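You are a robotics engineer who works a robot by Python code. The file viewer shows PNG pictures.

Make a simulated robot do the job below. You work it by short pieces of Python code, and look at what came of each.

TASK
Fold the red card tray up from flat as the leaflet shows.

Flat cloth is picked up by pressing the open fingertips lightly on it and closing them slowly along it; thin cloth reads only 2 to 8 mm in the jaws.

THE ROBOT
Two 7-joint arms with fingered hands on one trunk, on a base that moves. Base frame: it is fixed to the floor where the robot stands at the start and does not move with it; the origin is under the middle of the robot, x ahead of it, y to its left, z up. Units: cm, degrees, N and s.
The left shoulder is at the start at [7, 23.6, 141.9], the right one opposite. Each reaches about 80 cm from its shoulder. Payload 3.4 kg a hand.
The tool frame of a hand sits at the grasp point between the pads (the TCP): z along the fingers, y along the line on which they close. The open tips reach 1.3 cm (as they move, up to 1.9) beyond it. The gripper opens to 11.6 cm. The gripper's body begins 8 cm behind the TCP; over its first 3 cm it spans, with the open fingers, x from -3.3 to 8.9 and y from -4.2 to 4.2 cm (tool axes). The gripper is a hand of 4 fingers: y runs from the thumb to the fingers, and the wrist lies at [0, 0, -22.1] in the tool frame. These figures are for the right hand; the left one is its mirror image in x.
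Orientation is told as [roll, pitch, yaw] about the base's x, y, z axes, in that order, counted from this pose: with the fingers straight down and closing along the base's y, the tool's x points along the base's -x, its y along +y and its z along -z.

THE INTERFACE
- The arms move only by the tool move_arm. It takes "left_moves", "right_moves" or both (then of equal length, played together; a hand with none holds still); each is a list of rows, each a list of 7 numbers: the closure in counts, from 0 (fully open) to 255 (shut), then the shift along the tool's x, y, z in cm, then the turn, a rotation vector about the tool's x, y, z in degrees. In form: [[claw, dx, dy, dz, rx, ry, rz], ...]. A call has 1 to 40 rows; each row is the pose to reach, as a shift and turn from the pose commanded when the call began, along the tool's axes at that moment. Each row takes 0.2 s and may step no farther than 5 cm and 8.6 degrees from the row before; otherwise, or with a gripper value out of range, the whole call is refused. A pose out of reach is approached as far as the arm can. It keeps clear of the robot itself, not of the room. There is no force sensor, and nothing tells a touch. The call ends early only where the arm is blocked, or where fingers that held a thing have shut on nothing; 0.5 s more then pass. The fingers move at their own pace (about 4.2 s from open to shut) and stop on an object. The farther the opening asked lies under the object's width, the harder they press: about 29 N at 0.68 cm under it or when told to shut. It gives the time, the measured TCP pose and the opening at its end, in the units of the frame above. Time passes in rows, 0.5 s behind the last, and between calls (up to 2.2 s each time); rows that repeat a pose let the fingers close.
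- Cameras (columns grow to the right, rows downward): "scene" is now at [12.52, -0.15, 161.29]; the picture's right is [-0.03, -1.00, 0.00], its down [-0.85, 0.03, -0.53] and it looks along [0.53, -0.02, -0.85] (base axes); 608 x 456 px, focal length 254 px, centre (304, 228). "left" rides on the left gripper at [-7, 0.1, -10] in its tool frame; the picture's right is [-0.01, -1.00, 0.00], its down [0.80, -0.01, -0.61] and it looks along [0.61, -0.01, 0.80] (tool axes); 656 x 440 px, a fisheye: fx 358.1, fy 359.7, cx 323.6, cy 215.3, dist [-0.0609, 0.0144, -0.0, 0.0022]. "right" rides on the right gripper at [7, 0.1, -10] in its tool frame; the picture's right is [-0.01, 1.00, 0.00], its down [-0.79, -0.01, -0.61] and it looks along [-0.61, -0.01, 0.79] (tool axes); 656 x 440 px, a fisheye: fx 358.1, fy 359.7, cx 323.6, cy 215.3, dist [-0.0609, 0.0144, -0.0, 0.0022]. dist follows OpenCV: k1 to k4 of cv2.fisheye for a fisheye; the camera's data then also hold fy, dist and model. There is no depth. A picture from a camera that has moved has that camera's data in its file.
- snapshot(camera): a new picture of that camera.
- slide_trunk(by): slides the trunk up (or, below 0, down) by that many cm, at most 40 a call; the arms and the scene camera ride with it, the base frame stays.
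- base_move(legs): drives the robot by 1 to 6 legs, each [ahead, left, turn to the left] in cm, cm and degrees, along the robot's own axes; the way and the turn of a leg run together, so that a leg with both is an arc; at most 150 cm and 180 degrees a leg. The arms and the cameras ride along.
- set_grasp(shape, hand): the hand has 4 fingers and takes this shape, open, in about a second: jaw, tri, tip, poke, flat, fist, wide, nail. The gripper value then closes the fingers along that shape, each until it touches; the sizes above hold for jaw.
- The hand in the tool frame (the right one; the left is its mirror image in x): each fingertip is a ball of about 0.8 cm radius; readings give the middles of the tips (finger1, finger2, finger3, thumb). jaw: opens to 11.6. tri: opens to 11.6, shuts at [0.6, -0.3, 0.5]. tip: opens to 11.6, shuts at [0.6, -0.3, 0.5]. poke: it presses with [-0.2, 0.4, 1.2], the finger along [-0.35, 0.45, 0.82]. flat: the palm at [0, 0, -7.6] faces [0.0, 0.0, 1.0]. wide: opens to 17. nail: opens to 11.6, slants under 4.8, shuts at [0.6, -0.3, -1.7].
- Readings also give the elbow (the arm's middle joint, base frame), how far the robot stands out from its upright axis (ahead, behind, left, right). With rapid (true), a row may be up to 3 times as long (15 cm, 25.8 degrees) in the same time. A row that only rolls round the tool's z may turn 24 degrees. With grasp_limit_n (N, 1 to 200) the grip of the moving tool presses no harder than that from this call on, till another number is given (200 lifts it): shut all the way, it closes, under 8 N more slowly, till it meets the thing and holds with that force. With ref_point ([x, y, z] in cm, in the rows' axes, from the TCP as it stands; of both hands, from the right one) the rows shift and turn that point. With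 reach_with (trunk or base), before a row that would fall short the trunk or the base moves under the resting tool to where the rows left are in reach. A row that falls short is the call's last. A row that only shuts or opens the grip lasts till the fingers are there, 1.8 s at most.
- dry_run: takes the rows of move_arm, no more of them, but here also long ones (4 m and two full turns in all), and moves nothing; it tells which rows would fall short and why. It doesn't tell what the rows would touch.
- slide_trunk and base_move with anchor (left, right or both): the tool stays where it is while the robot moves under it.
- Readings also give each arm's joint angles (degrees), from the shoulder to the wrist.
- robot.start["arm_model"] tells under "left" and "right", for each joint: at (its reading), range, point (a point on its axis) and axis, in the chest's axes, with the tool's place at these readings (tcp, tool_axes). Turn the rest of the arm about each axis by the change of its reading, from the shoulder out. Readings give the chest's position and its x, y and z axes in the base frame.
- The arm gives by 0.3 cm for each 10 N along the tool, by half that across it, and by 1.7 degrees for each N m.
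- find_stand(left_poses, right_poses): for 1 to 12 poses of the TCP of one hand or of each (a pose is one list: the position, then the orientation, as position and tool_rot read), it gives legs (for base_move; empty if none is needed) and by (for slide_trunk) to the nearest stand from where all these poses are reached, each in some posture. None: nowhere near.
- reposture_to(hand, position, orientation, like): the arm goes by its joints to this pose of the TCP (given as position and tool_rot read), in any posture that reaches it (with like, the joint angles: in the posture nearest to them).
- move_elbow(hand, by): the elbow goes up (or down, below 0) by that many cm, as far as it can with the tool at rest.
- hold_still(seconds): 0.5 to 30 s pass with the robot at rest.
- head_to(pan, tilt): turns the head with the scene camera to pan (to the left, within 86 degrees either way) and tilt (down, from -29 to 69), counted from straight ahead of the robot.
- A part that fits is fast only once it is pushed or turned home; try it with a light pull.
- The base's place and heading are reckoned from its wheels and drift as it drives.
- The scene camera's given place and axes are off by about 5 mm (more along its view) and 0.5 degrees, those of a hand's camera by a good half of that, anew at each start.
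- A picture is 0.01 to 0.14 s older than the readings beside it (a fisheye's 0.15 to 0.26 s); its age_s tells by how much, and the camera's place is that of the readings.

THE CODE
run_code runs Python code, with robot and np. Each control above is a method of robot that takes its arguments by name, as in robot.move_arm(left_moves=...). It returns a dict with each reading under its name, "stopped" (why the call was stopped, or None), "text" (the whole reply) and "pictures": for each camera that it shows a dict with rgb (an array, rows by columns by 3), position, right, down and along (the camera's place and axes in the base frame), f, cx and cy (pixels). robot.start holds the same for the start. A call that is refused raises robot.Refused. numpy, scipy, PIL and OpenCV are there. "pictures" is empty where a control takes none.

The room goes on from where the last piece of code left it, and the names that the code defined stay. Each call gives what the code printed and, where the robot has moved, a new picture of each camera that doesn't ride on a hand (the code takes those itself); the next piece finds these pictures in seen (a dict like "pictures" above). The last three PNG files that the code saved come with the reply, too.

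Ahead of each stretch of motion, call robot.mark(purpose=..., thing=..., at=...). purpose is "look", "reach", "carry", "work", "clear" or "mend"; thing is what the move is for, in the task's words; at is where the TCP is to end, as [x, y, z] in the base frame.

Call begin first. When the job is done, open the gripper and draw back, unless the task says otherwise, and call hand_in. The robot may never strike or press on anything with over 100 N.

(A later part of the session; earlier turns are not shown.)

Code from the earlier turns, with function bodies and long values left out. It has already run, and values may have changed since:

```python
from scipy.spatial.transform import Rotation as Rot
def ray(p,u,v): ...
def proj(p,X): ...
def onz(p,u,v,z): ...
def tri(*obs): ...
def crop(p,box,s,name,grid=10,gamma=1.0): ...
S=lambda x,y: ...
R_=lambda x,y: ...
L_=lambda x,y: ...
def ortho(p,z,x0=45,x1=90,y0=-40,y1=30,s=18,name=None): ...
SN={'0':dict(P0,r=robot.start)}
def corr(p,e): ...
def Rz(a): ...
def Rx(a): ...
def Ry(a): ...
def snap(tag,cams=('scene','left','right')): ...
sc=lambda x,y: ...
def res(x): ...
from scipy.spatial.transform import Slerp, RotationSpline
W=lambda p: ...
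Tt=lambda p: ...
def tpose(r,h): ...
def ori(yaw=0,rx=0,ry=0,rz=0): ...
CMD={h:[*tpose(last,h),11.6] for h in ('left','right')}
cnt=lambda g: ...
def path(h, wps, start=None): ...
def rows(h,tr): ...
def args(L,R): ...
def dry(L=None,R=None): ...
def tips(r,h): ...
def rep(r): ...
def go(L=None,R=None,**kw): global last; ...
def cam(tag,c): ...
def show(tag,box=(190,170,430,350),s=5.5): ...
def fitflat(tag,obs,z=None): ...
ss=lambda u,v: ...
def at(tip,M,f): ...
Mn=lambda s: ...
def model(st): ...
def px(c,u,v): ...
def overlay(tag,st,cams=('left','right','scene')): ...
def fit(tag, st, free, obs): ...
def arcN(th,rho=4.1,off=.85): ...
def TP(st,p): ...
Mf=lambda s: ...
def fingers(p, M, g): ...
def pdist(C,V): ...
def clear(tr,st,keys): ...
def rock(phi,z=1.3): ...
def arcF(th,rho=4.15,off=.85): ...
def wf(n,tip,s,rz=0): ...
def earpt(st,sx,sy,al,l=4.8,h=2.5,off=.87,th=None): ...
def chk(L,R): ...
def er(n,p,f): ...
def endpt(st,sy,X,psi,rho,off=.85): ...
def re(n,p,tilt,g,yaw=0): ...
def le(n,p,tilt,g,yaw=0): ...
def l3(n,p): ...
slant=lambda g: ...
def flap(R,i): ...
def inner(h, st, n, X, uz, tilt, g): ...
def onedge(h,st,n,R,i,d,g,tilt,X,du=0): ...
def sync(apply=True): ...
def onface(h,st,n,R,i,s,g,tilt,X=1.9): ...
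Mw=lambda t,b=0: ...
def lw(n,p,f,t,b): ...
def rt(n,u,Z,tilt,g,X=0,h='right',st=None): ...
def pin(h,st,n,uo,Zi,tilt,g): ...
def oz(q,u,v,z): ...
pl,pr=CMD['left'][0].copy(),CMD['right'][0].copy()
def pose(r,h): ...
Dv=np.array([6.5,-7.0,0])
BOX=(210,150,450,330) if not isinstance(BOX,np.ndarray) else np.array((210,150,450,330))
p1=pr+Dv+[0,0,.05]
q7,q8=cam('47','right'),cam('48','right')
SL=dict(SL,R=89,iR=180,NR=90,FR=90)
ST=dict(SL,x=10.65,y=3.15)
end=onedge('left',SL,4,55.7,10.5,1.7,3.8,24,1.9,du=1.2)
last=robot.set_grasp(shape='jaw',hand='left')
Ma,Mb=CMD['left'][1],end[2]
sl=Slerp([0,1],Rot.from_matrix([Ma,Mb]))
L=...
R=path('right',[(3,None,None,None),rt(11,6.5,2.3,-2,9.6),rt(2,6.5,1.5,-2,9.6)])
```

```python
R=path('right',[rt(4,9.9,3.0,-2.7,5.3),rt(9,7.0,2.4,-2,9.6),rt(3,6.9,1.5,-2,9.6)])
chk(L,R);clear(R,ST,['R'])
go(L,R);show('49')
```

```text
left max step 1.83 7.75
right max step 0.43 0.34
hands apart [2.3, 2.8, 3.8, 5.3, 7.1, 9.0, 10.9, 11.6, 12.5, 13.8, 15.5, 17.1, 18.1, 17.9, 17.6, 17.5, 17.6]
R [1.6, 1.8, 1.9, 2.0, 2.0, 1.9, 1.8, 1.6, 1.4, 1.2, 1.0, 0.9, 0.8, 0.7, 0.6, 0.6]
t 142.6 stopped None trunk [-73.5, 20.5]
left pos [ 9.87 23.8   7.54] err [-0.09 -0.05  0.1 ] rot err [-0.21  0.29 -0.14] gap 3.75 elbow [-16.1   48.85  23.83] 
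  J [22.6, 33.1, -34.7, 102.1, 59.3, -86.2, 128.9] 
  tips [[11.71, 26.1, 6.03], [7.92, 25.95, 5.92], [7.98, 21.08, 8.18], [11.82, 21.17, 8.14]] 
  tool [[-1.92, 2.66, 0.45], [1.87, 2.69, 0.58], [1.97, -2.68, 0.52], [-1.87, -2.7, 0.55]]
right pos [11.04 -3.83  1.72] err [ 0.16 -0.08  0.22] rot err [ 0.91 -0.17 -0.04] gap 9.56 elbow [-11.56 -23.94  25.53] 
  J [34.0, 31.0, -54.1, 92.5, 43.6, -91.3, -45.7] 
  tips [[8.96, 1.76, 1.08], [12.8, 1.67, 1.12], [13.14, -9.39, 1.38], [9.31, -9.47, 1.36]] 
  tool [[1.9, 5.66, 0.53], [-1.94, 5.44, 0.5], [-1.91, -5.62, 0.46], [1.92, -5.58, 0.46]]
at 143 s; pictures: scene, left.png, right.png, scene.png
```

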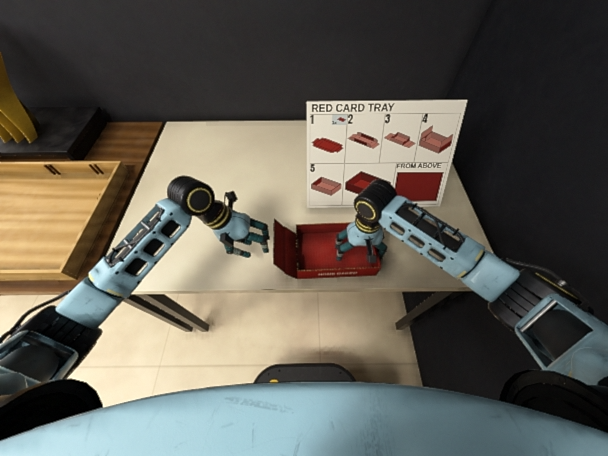

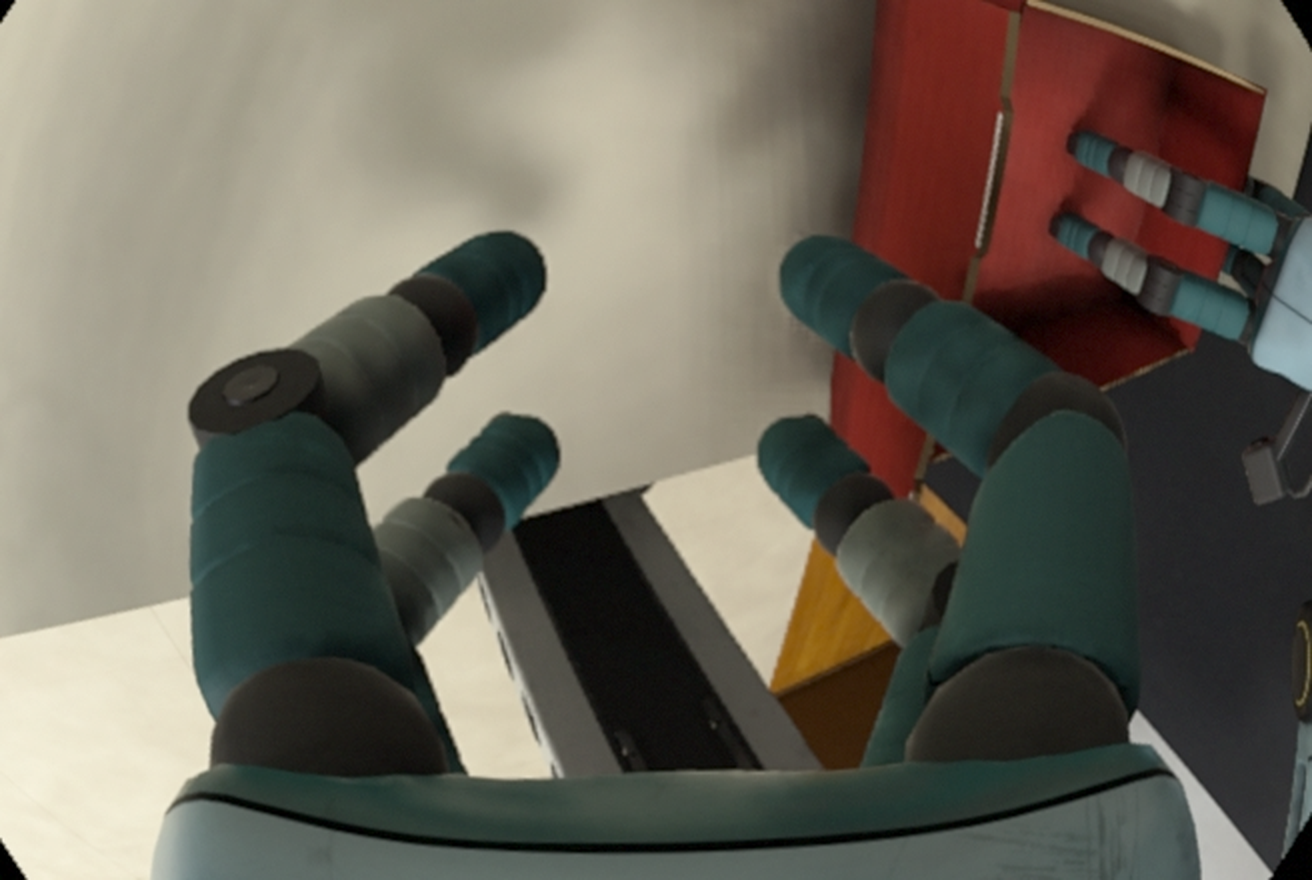

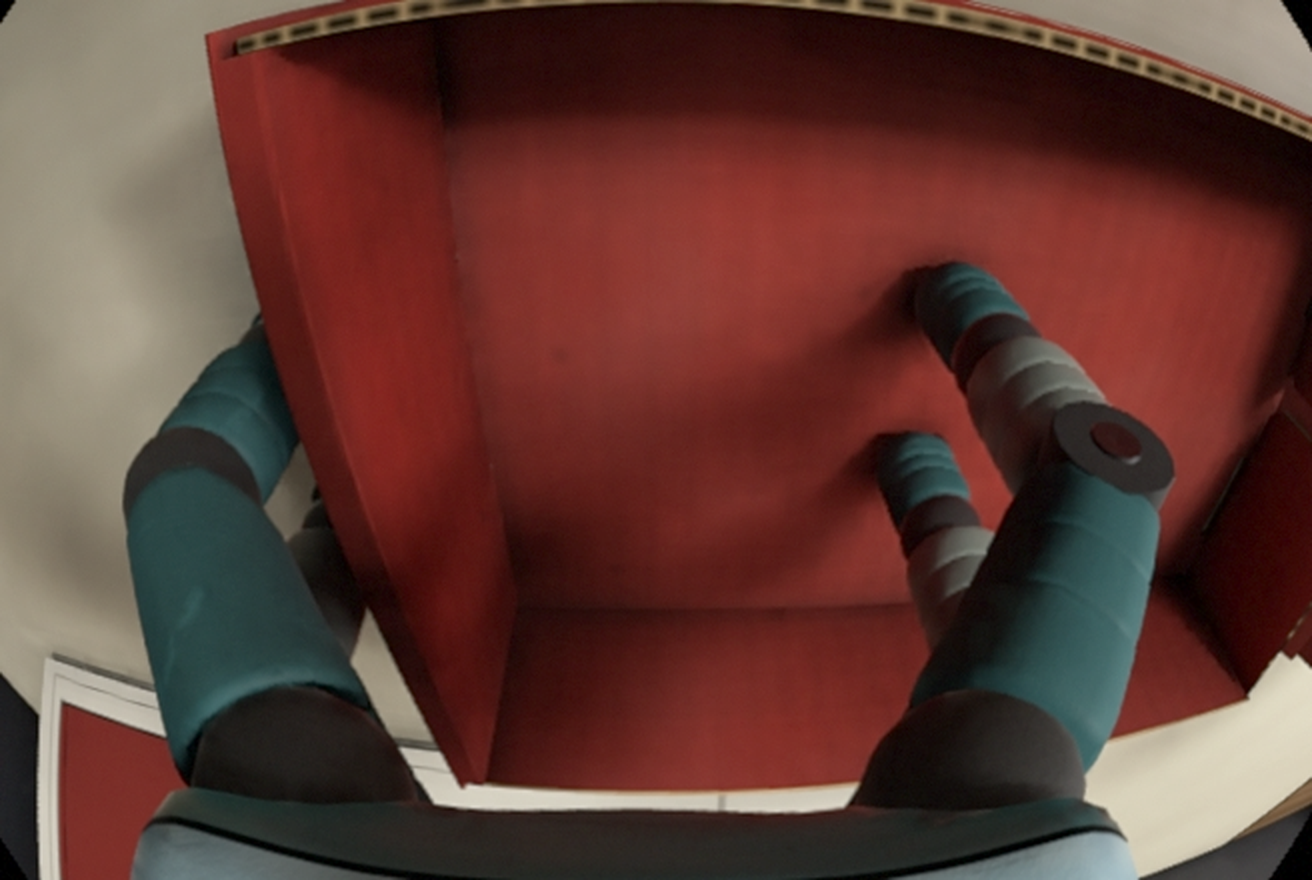

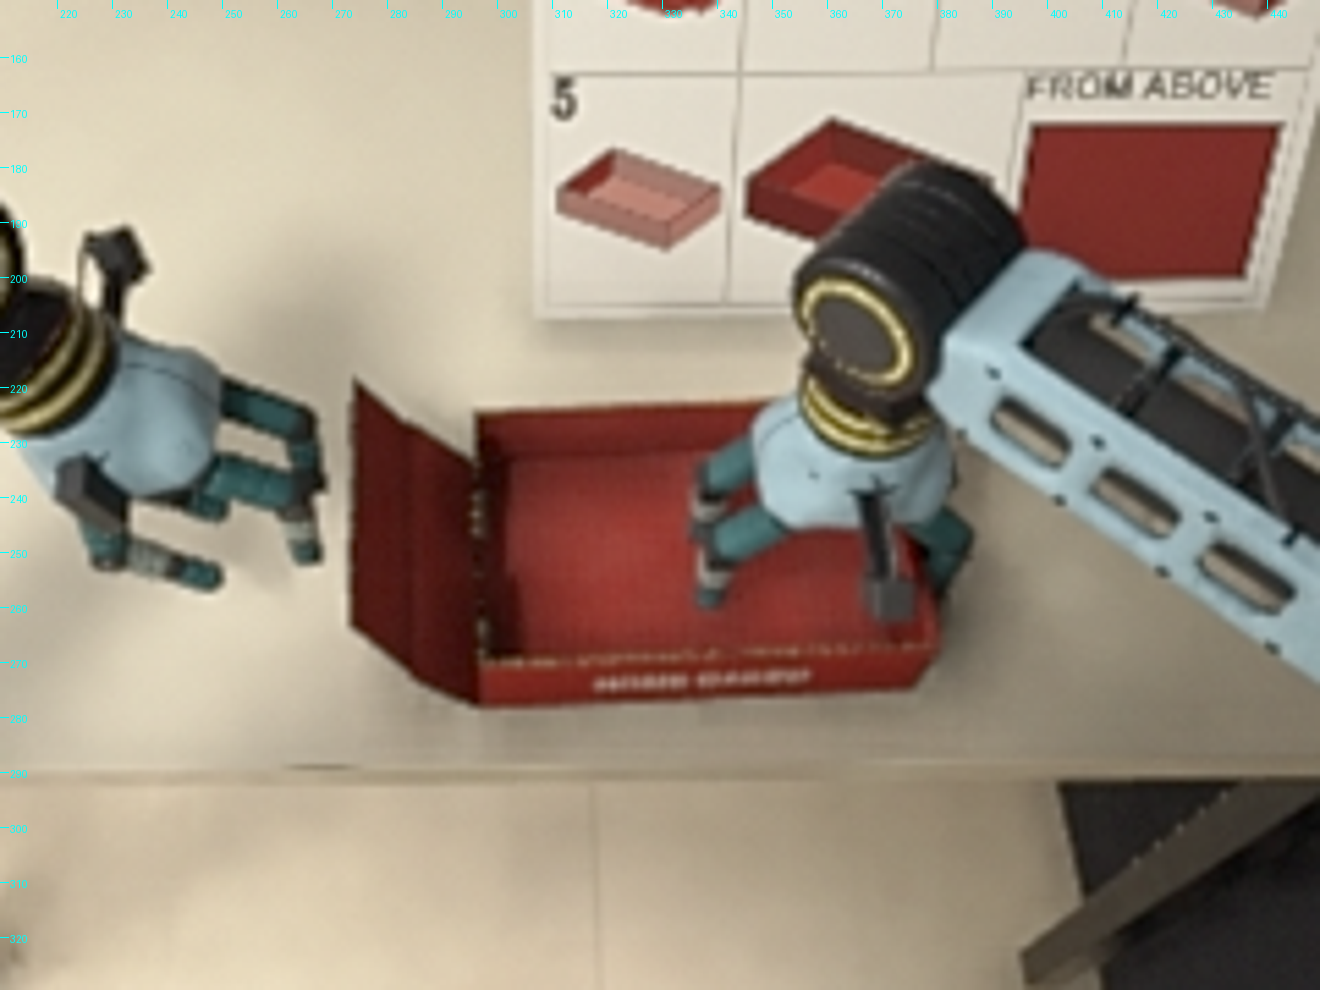

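```python
h='left'
SL=dict(SL,y=3.25)
L=path(h,[onedge(h,SL,2,57,10.5,1.7,3.8,24,1.9),onedge(h,SL,2,74,11,1.4,3.8,23,1.9),onface(h,SL,2,89,13,3.9,3.8,22),onface(h,SL,2,91,34,3.9,3.8,21),onface(h,SL,2,91,56,3.85,3.8,19.5)])
R=path('right',[(1,CMD['right'][0]-[0,0,.1],None,None)])
chk(L,R)
robot.mark(purpose='work',thing='left end wall and inner wall of the red card tray',at=W(L[-1][0]).tolist())
go(L,R);show('50')
```

```text
left max step 1.83 0.75
right max step 0.1 0.0
hands apart [17.6, 17.1, 16.2, 15.0, 13.5, 12.1, 10.9, 9.9, 9.0, 8.1, 7.5]
t 145.3 stopped None trunk [-73.5, 20.5]
left pos [10.28 13.56  8.57] err [-0.03  0.12  0.16] rot err [-0.21  0.19  0.06] gap 3.68 elbow [-11.47  41.68  23.72] 
  J [32.0, 18.0, -46.1, 96.4, 48.6, -90.4, 141.3] 
  tips [[12.11, 15.98, 7.24], [8.33, 15.83, 7.13], [8.41, 10.8, 8.99], [12.19, 10.97, 9.02]] 
  tool [[-1.92, 2.66, 0.45], [1.87, 2.69, 0.58], [1.97, -2.68, 0.52], [-1.82, -2.66, 0.47]]
right pos [11.12 -3.76  1.67] err [ 0.24 -0.01  0.27] rot err [0.9  0.03 0.06] gap 9.53 elbow [-11.55 -23.63  25.64] 
  J [34.0, 30.8, -54.1, 92.3, 43.8, -91.3, -45.8] 
  tips [[9.0, 1.69, 1.14], [12.81, 1.88, 1.03], [13.23, -9.32, 1.32], [9.4, -9.41, 1.32]] 
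  tool [[1.93, 5.53, 0.43], [-1.88, 5.59, 0.53], [-1.91, -5.62, 0.46], [1.92, -5.58, 0.46]]
at 145 s; pictures: scene, left.png, right.png, scene.png
```

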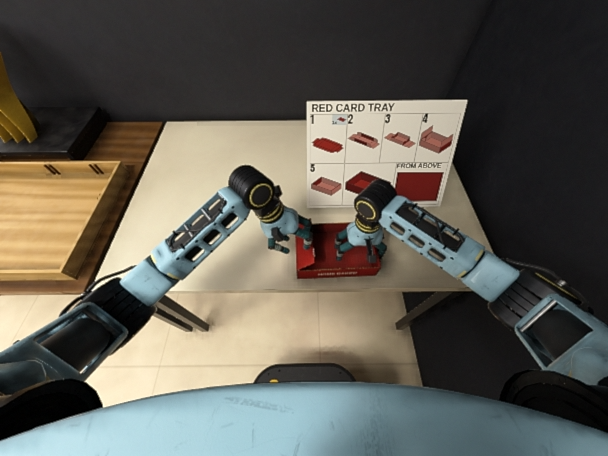

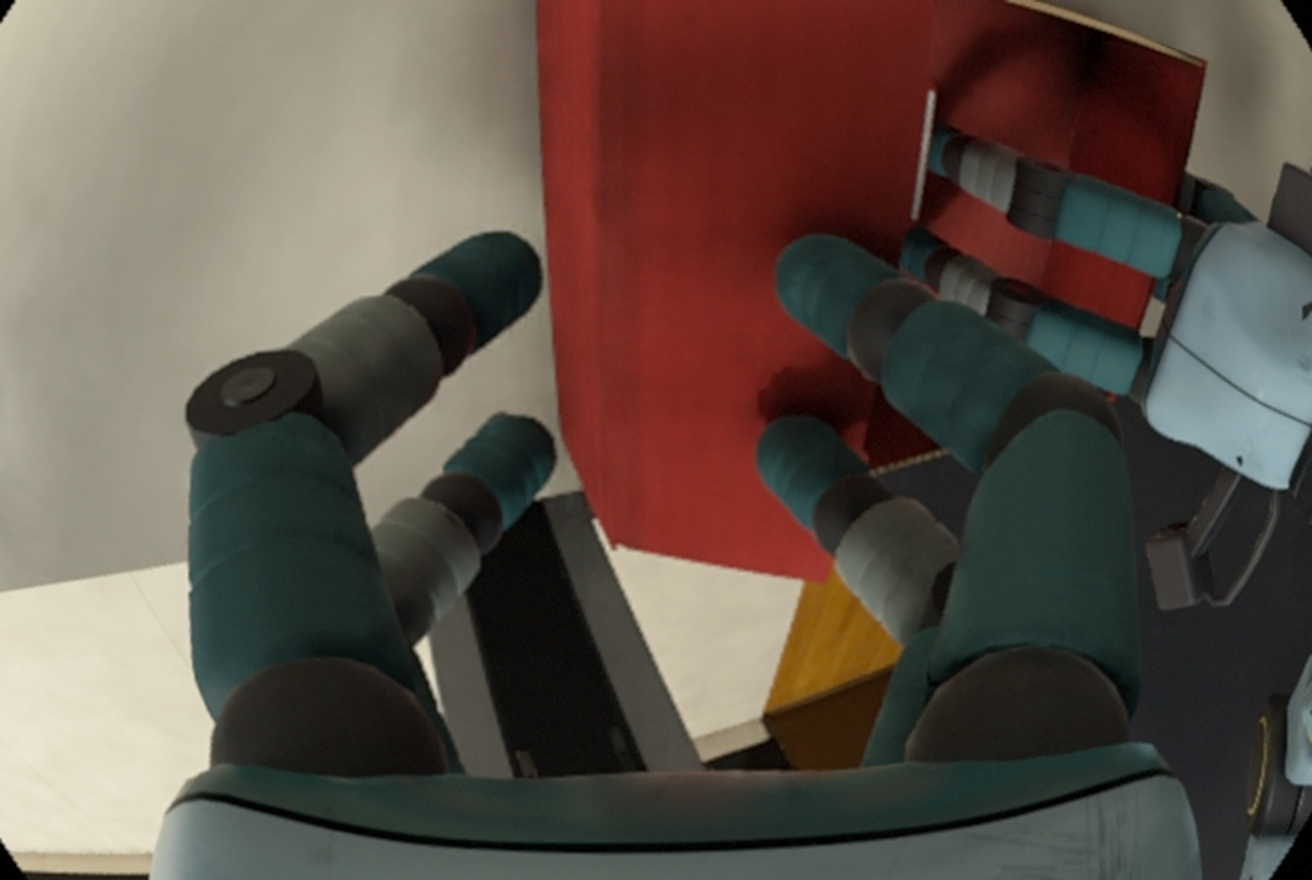

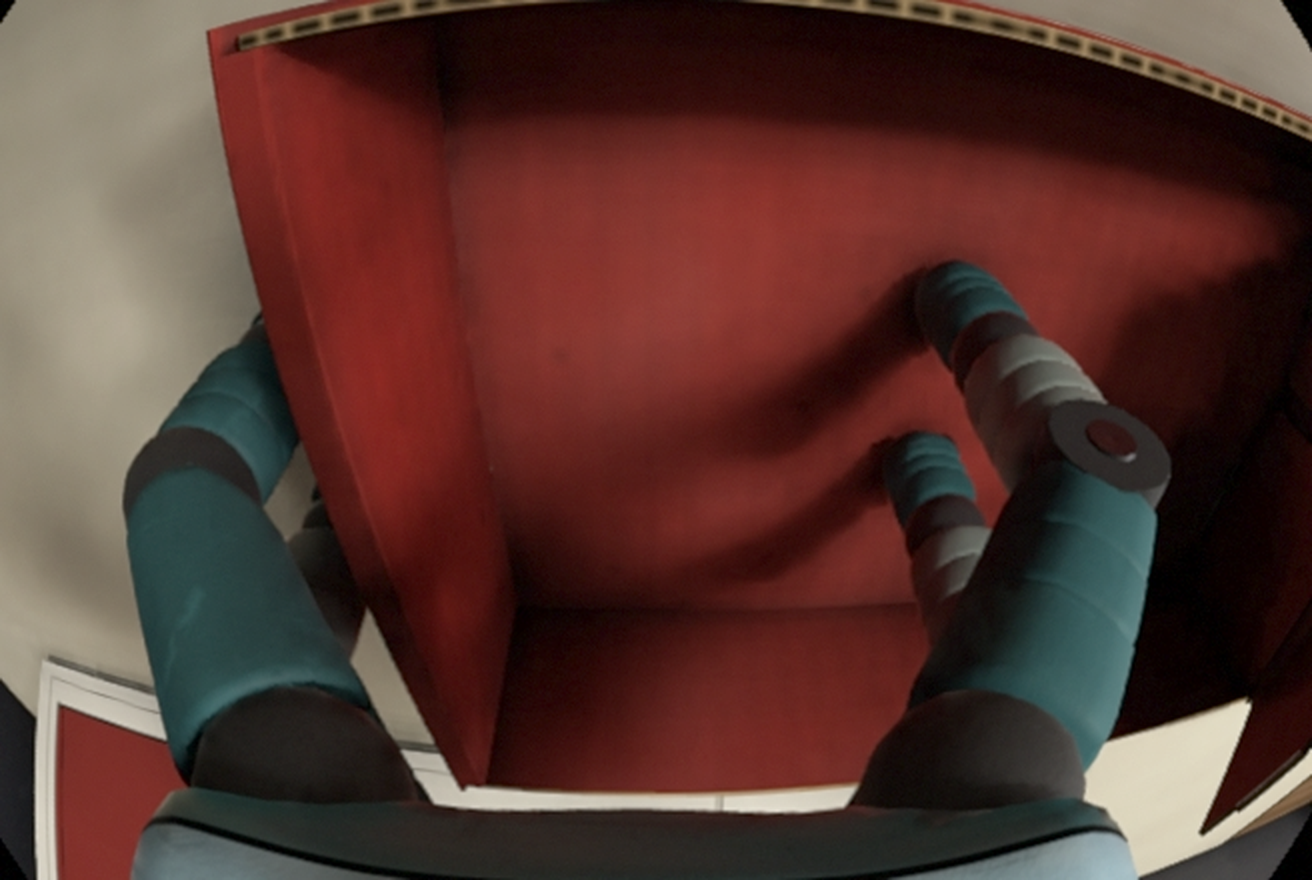

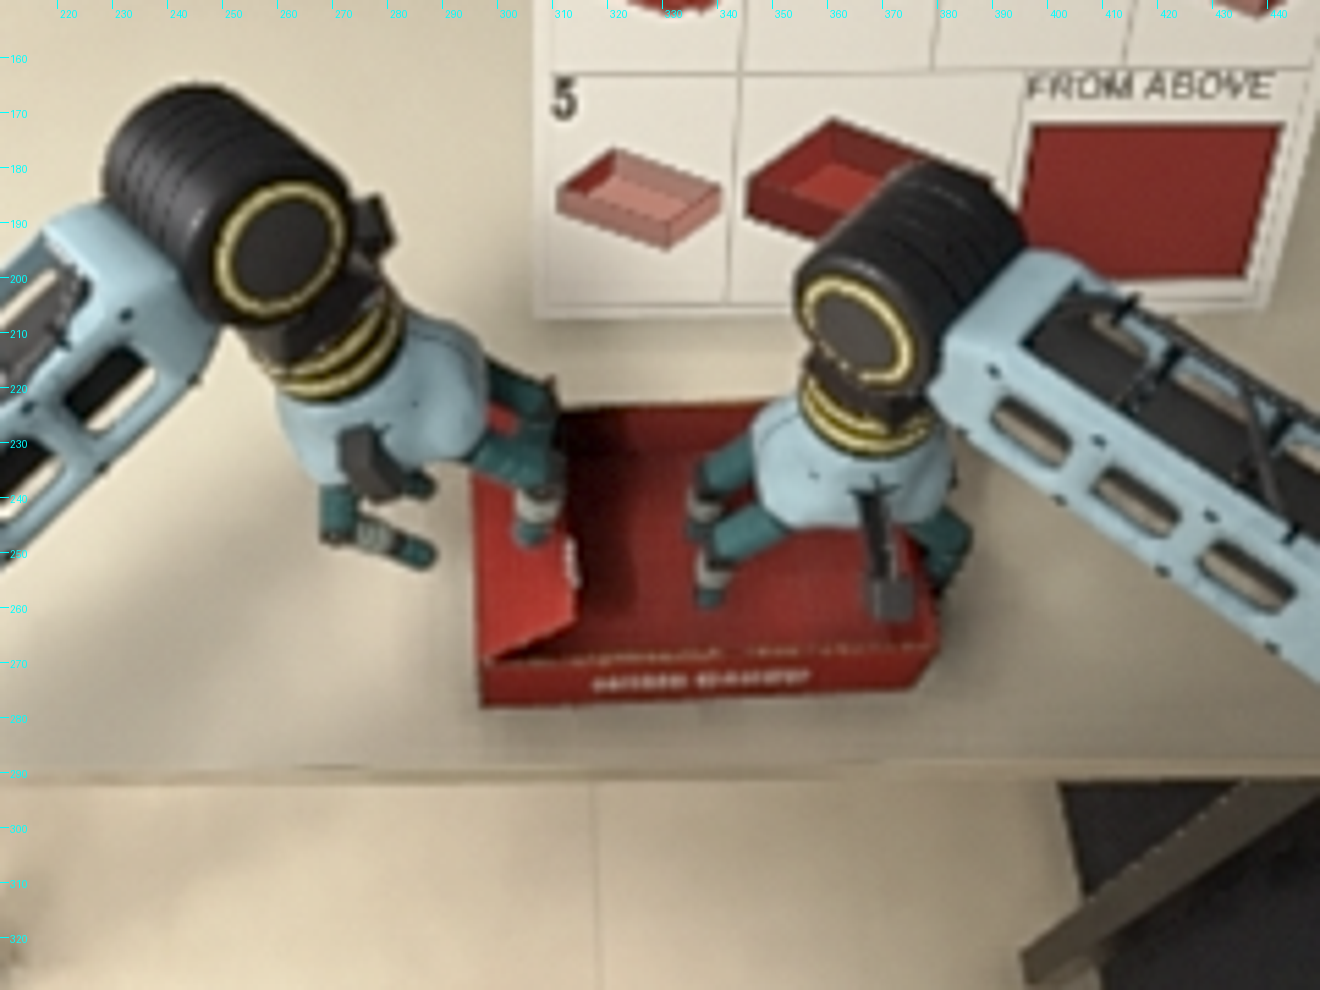

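```python
S2=fit('50',dict(SL,L=91,iL=55),['x','y','yaw','L','iL'],[
('left','iL',2,None,826,583),('left','iL',1,2,934,30),('left','L',2,None,614,551),('left','L',3,0,536,30),('left','L',3,0,545,220),('left','L',3,0,559,410),
('left','L',1,2,598,200),('left','R',1,None,1206,62),('left','N',1,2,900,464),('left','F',1,2,1100,26)])
q=cam('50','left');print(oz(q,536,30,.2),oz(q,545,220,.2),oz(q,559,410,.2),'top',oz(q,598,200,5.65),oz(q,614,551,5.65))
print(TP(SL,(0,10.7,0)))
```

```text
{'x': 10.72, 'y': 3.15, 'yaw': 1.96, 'L': 91.54, 'iL': 51.33} rms 1.52
[15.48 13.86  0.2 ] [10.26 13.66  0.2 ] [ 4.   13.43  0.2 ] top [12.57 13.79  5.65] [ 3.17 13.36  5.65]
[10.3  13.94  0.  ]
at 145 s; pictures: none, as the robot has not moved
```

```python
SL=dict(S2,y=3.02,x=10.75)
L=path(h,[onface(h,SL,2,90.5,74,3.8,3.8,18.5),onface(h,SL,2,90.5,93,3.65,3.8,17.5),onface(h,SL,2,90.5,112,3.65,3.8,17),onface(h,SL,2,90.5,130,3.75,3.8,17),
 pin(h,SL,2,11.62,3.2,14,2.9),pin(h,SL,2,11.56,2.85,11,2.0),pin(h,SL,2,11.48,2.75,9.5,1.15),pin(h,SL,2,11.33,2.7,9,.3),(2,None,None,None)])
R=path('right',[(1,None,None,None)])
chk(L,R);print(np.round([w[0] for w in L],2))
robot.mark(purpose='work',thing='left inner wall and its tabs',at=W(L[-1][0]).tolist())
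go(L,R);show('51')
```

```text
left max step 0.8 1.5
right max step 0.0 0.0
hands apart [7.5, 7.0, 6.3, 6.0, 5.7, 5.6, 5.4, 5.4, 5.4, 5.4, 5.4, 5.4, 5.5, 5.7, 5.9, 6.2, 6.4, 6.4, 6.4]
[[10.37 13.05  8.07]
 [10.42 12.53  7.46]
 [10.43 12.32  6.88]
 [10.44 12.21  6.25]
 [10.44 12.16  5.61]
 [10.44 12.15  4.97]
 [10.43 12.24  4.29]
 [10.43 12.39  3.73]
 [10.43 12.48  3.34]
 [10.42 12.56  3.11]
 [10.42 12.72  3.01]
 [10.41 12.9   2.97]
 [10.41 13.06  2.97]
 [10.4  13.22  2.99]
 [10.4  13.38  3.  ]
 [10.39 13.48  3.02]
 [10.39 13.48  3.02]
 [10.39 13.48  3.02]]
t 149.2 stopped None trunk [-73.5, 20.5]
left pos [10.22 13.5   2.95] err [-0.17  0.02 -0.06] rot err [-0.5  -0.02  0.14] gap 1.96 elbow [-10.67  39.16  23.51] 
  J [33.4, 12.9, -53.0, 86.4, 39.5, -89.9, 142.3] 
  tips [[12.11, 14.61, 2.54], [8.31, 14.41, 2.56], [8.4, 11.98, 2.88], [12.12, 12.1, 2.9]] 
  tool [[-1.93, 1.09, 0.24], [1.88, 1.03, 0.23], [1.88, -1.42, 0.31], [-1.85, -1.44, 0.29]]
right pos [11.13 -3.73  1.64] err [0.24 0.02 0.24] rot err [ 1.21 -0.16  0.06] gap 9.55 elbow [-11.6  -23.92  25.55] 
  J [33.9, 30.8, -54.2, 92.4, 43.7, -91.2, -45.7] 
  tips [[9.04, 1.95, 1.12], [12.77, 2.05, 1.19], [13.23, -9.28, 1.27], [9.4, -9.38, 1.25]] 
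  tool [[1.89, 5.75, 0.44], [-1.84, 5.72, 0.38], [-1.91, -5.62, 0.46], [1.92, -5.58, 0.46]]
at 149 s; pictures: scene, left.png, right.png, scene.png
```

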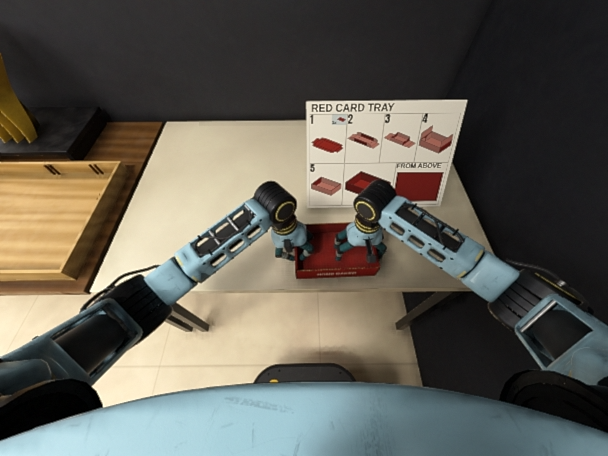

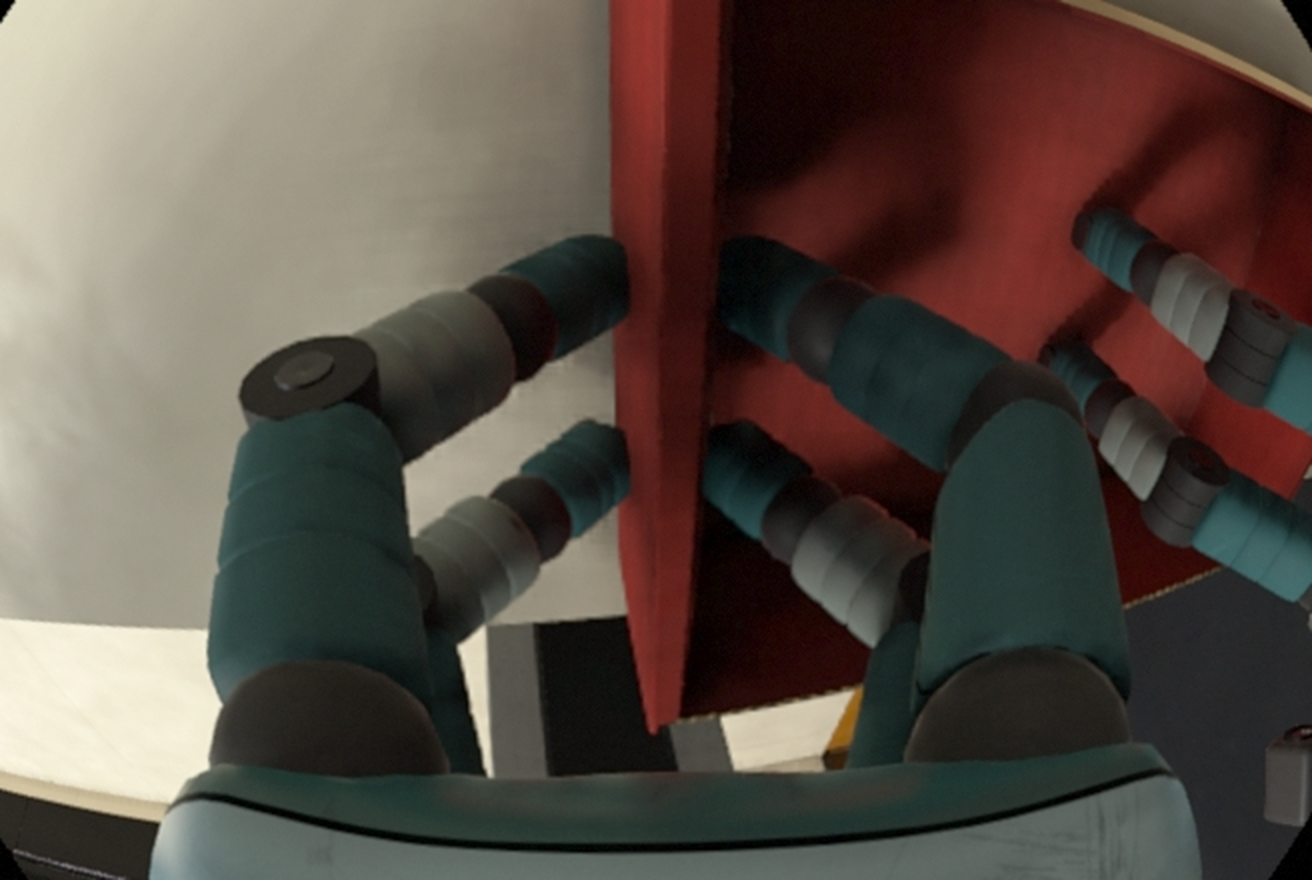

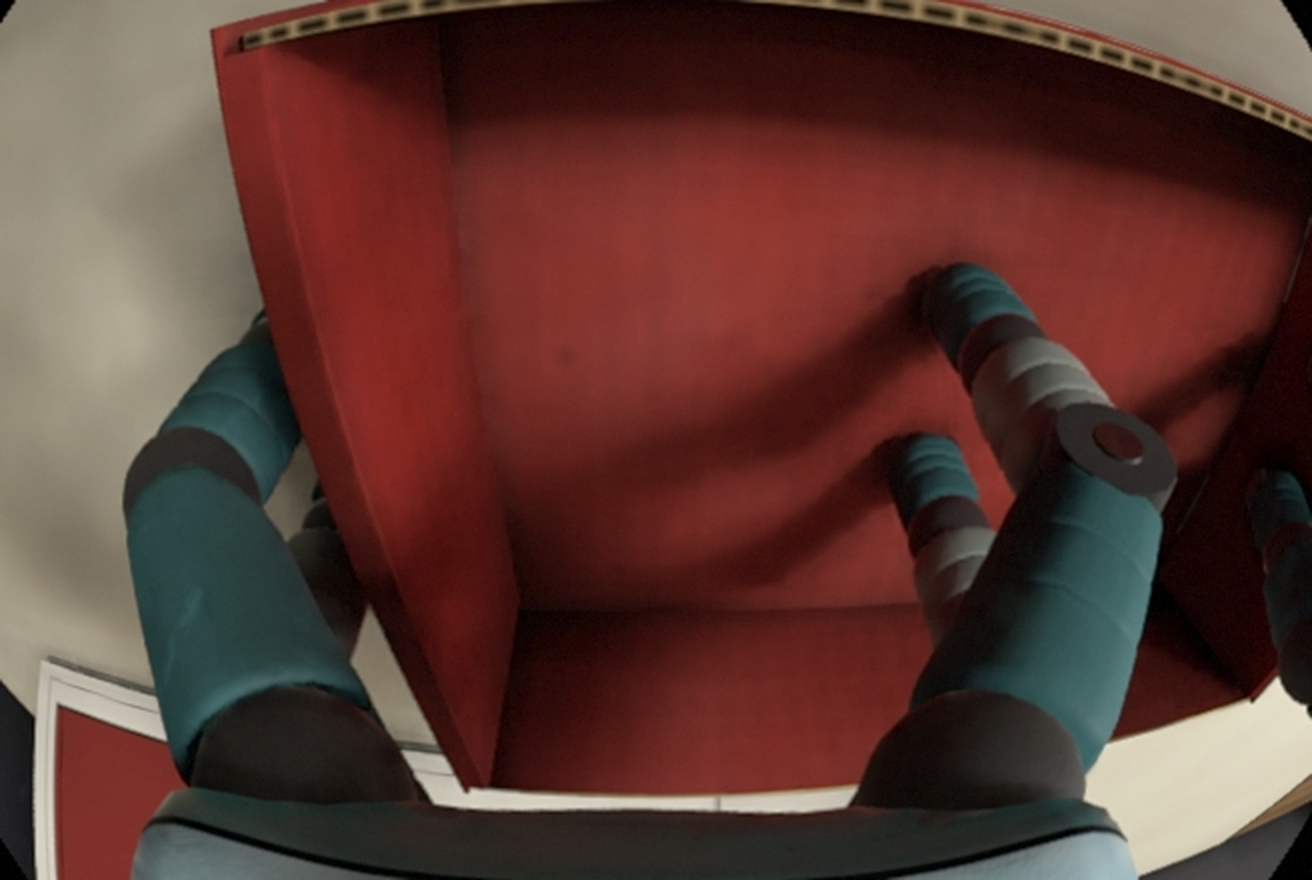

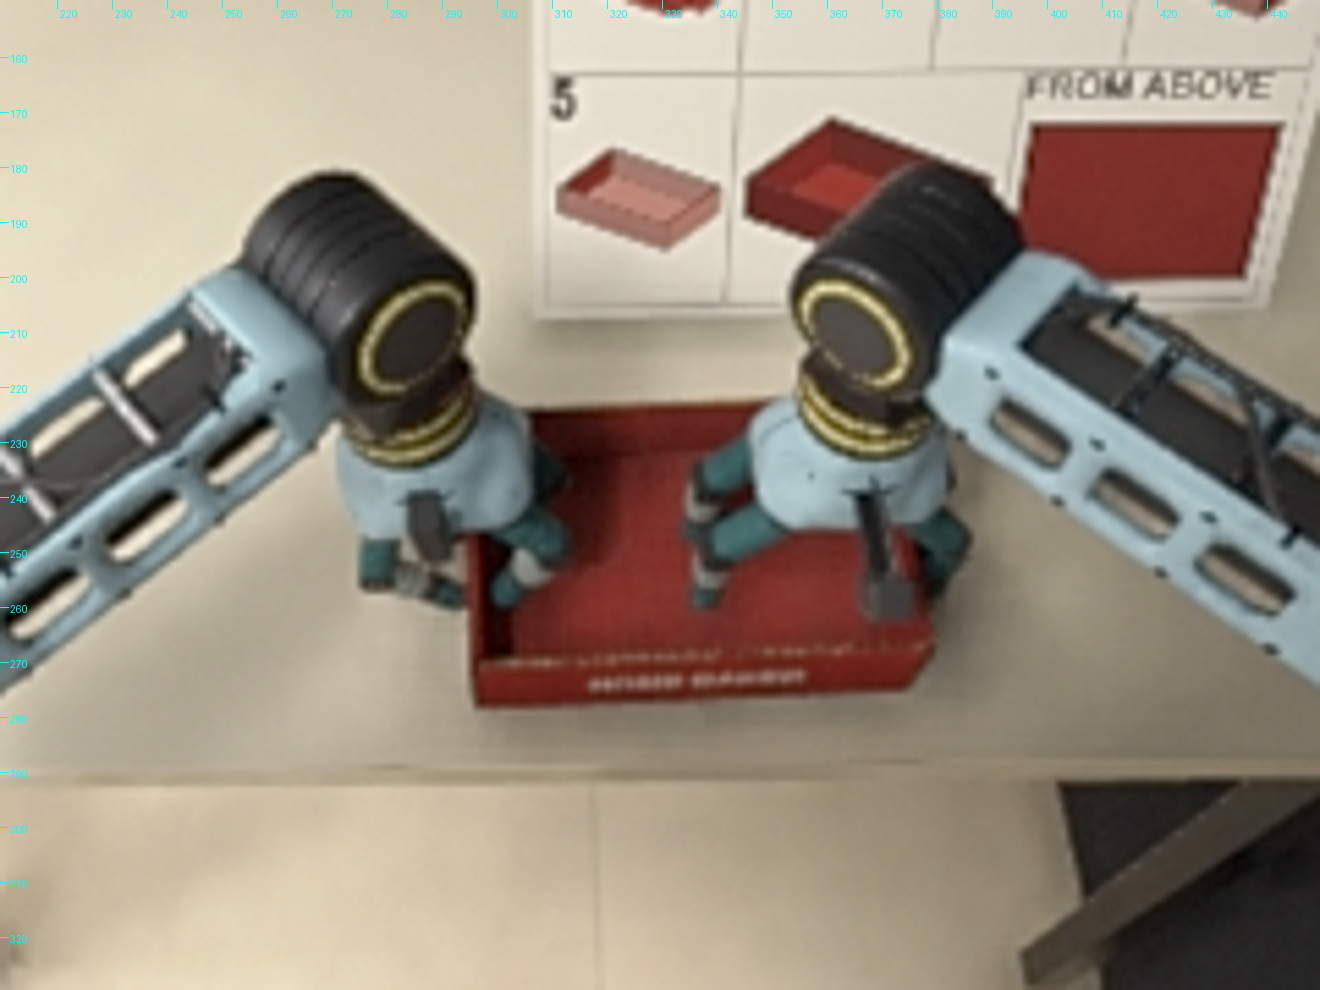

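```python
q=cam('51','left');print('tab',oz(q,731,100,.4),oz(q,725,220,.4),'outer foot',oz(q,610,100,.2),oz(q,619,520,.2))
p=CMD['left'][0]+np.array([0,.15,.4])
L=path(h,[(4,p,ori(0,-15,0,SL['yaw']),None),(1,None,None,None)])
robot.mark(purpose='work',thing='left inner wall and its tabs',at=W(p).tolist())
go(L,R,grasp_limit_n=20);show('52')
```

```text
tab [14.72 11.86  0.4 ] [12.33 11.78  0.4 ] outer foot [14.64 14.01  0.2 ] [ 4.57 13.64  0.2 ]
t 150.6 stopped None trunk [-73.5, 20.5]
left pos [10.28 13.59  3.26] err [-0.12 -0.04 -0.15] rot err [ 0.1  -0.1   0.34] gap 1.55 elbow [-11.51  40.93  23.09] 
  J [31.6, 16.3, -51.1, 89.2, 43.7, -86.0, 140.7] 
  tips [[12.18, 14.26, 2.97], [8.37, 14.15, 3.0], [8.4, 12.47, 3.38], [12.24, 12.62, 3.35]] 
  tool [[-1.93, 0.65, 0.13], [1.88, 0.68, 0.09], [1.92, -1.04, 0.15], [-1.92, -1.04, 0.19]]
right pos [11.19 -3.67  1.75] err [0.3  0.08 0.35] rot err [ 1.4  -0.05  0.06] gap 9.53 elbow [-11.6  -23.92  25.55] 
  J [33.9, 31.0, -53.9, 92.7, 44.1, -91.2, -45.8] 
  tips [[9.1, 1.82, 1.31], [12.92, 2.04, 1.21], [13.29, -9.22, 1.35], [9.46, -9.31, 1.35]] 
  tool [[1.89, 5.56, 0.38], [-1.93, 5.65, 0.49], [-1.91, -5.62, 0.46], [1.92, -5.58, 0.46]]
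at 151 s; pictures: scene, left.png, right.png, scene.png
```

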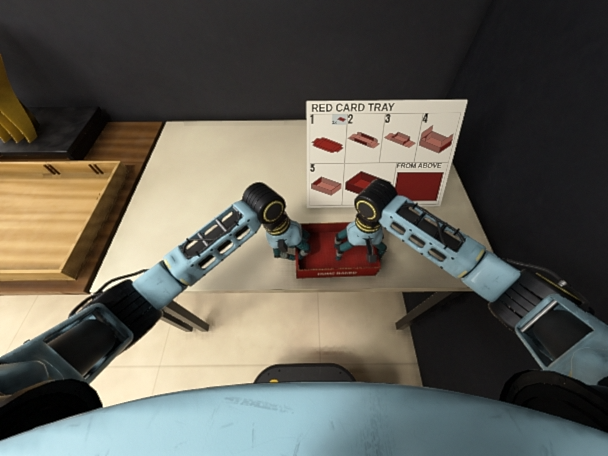

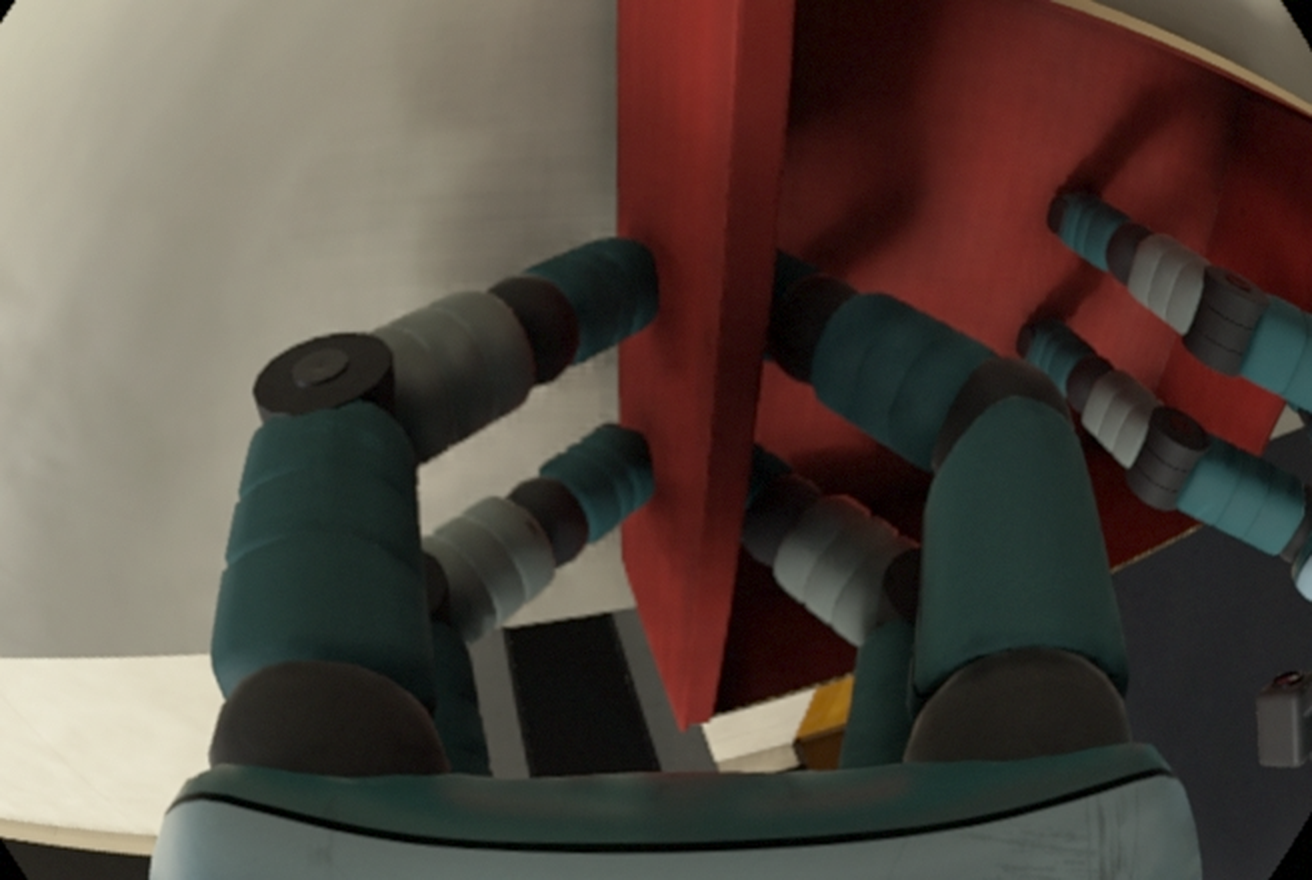

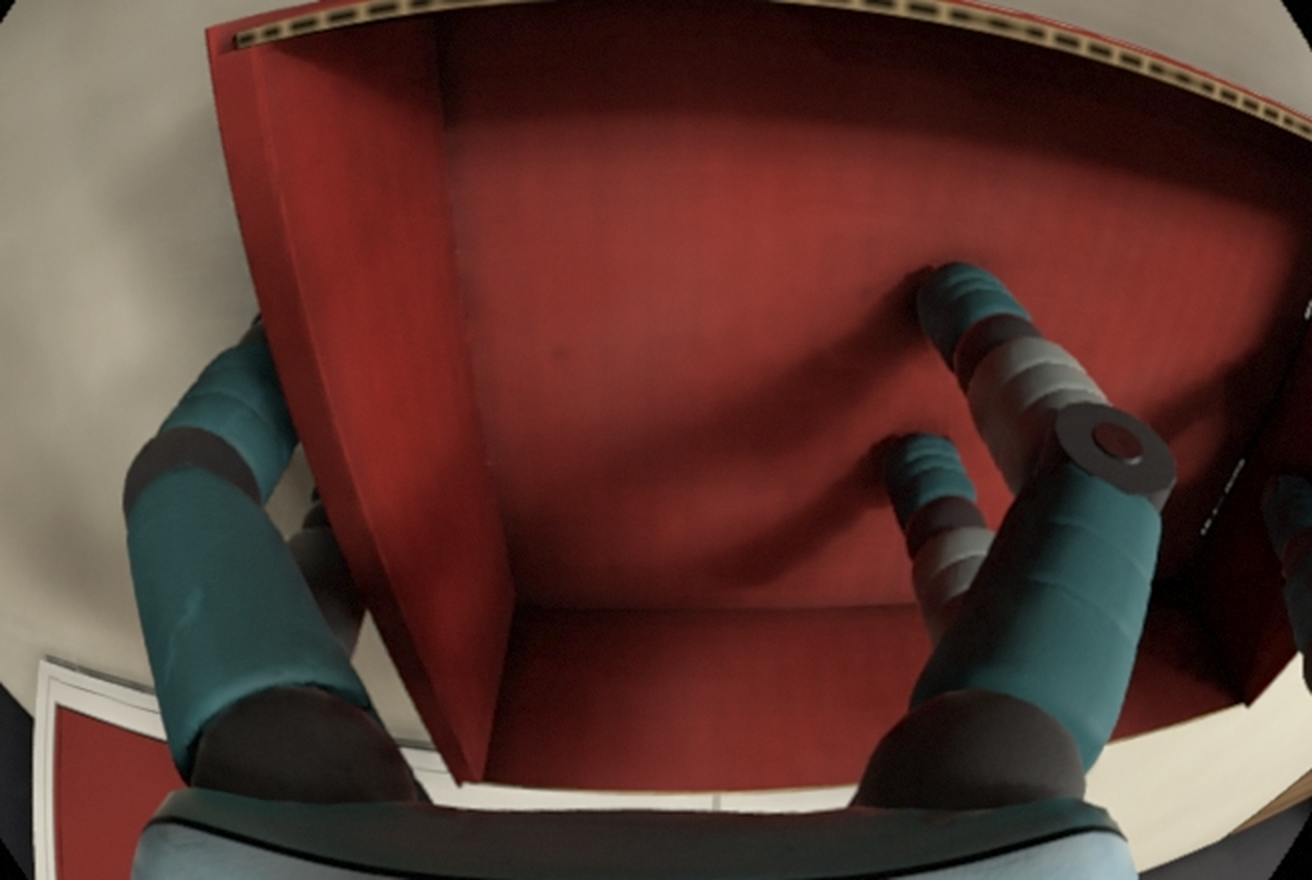

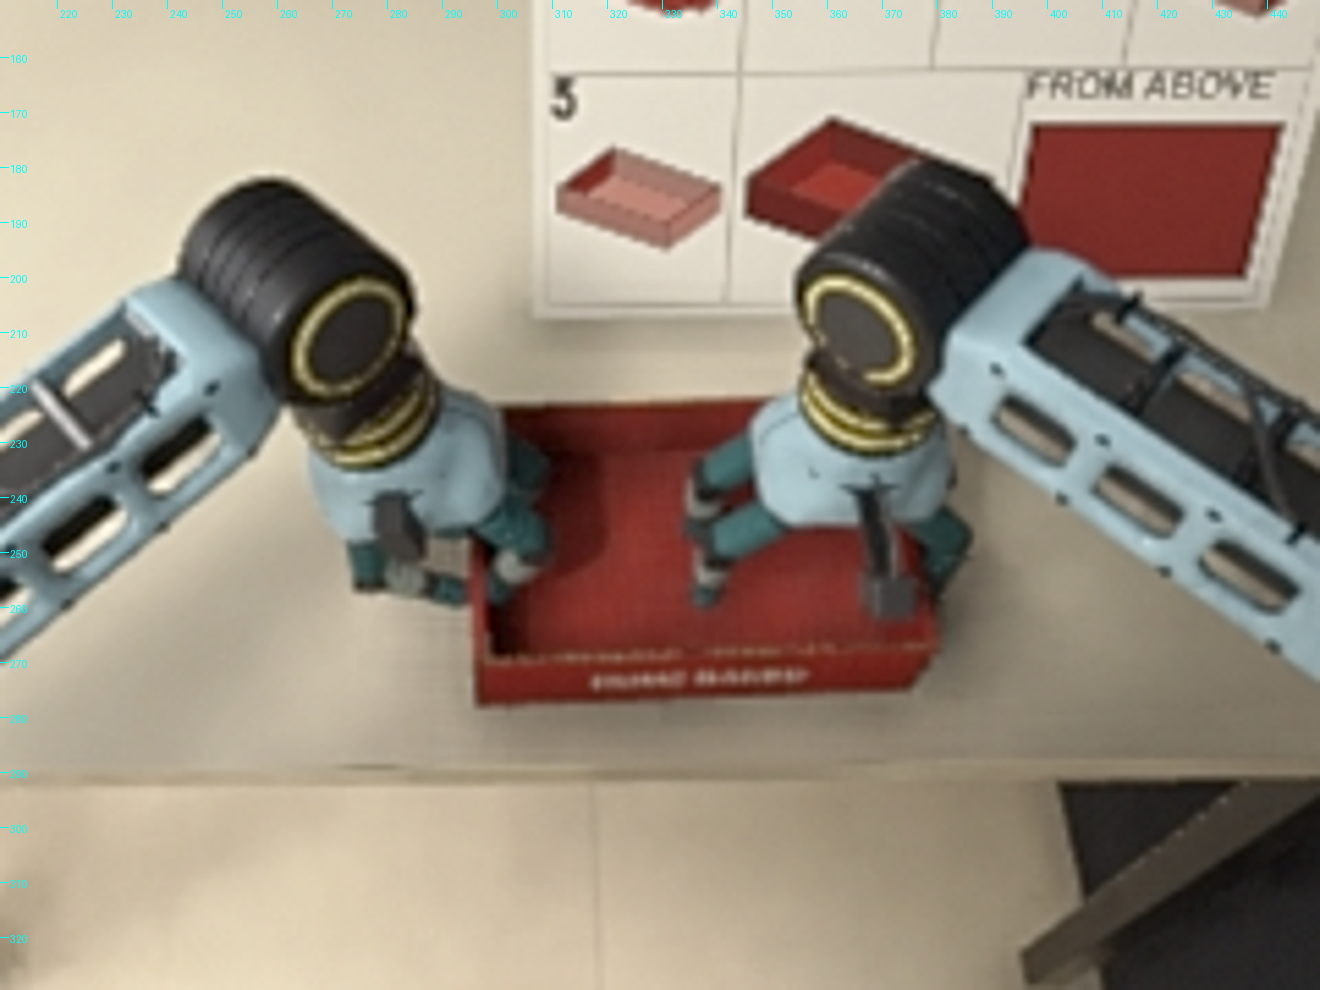

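```python
p=np.array([10.38,13.58,2.25])
L=path(h,[(5,p,ori(0,3,0,SL['yaw']),None)])
chk(L,R)
robot.mark(purpose='work',thing='left inner wall and its tabs',at=W(p).tolist())
go(L,R);show('53')
```

```text
left max step 0.35 3.6
right max step 0.0 0.0
hands apart [7.1, 6.8, 6.4, 6.1, 4.8, 3.4]
t 152.3 stopped None trunk [-73.5, 20.5]
left pos [10.41 13.54  2.73] err [ 0.03 -0.04  0.48] rot err [-0.09 -0.2   0.14] gap 1.75 elbow [-8.84 36.13 24.56] 
  J [39.0, 6.8, -59.4, 78.6, 34.4, -97.1, 146.4] 
  tips [[12.3, 14.39, 2.72], [8.5, 14.28, 2.66], [8.51, 12.54, 2.66], [12.36, 12.71, 2.55]] 
  tool [[-1.92, 0.78, 0.06], [1.88, 0.81, 0.11], [1.93, -0.93, 0.02], [-1.92, -0.9, 0.14]]
right pos [11.19 -3.61  1.62] err [0.3  0.14 0.22] rot err [ 1.21 -0.26 -0.24] gap 9.48 elbow [-11.83 -24.    25.56] 
  J [34.0, 30.8, -54.0, 92.2, 43.7, -91.1, -45.7] 
  tips [[9.07, 1.9, 1.09], [12.9, 1.93, 1.14], [13.26, -9.17, 1.25], [9.43, -9.25, 1.23]] 
  tool [[1.95, 5.57, 0.44], [-1.88, 5.49, 0.42], [-1.91, -5.62, 0.46], [1.92, -5.58, 0.46]]
at 152 s; pictures: scene, left.png, right.png, scene.png
```

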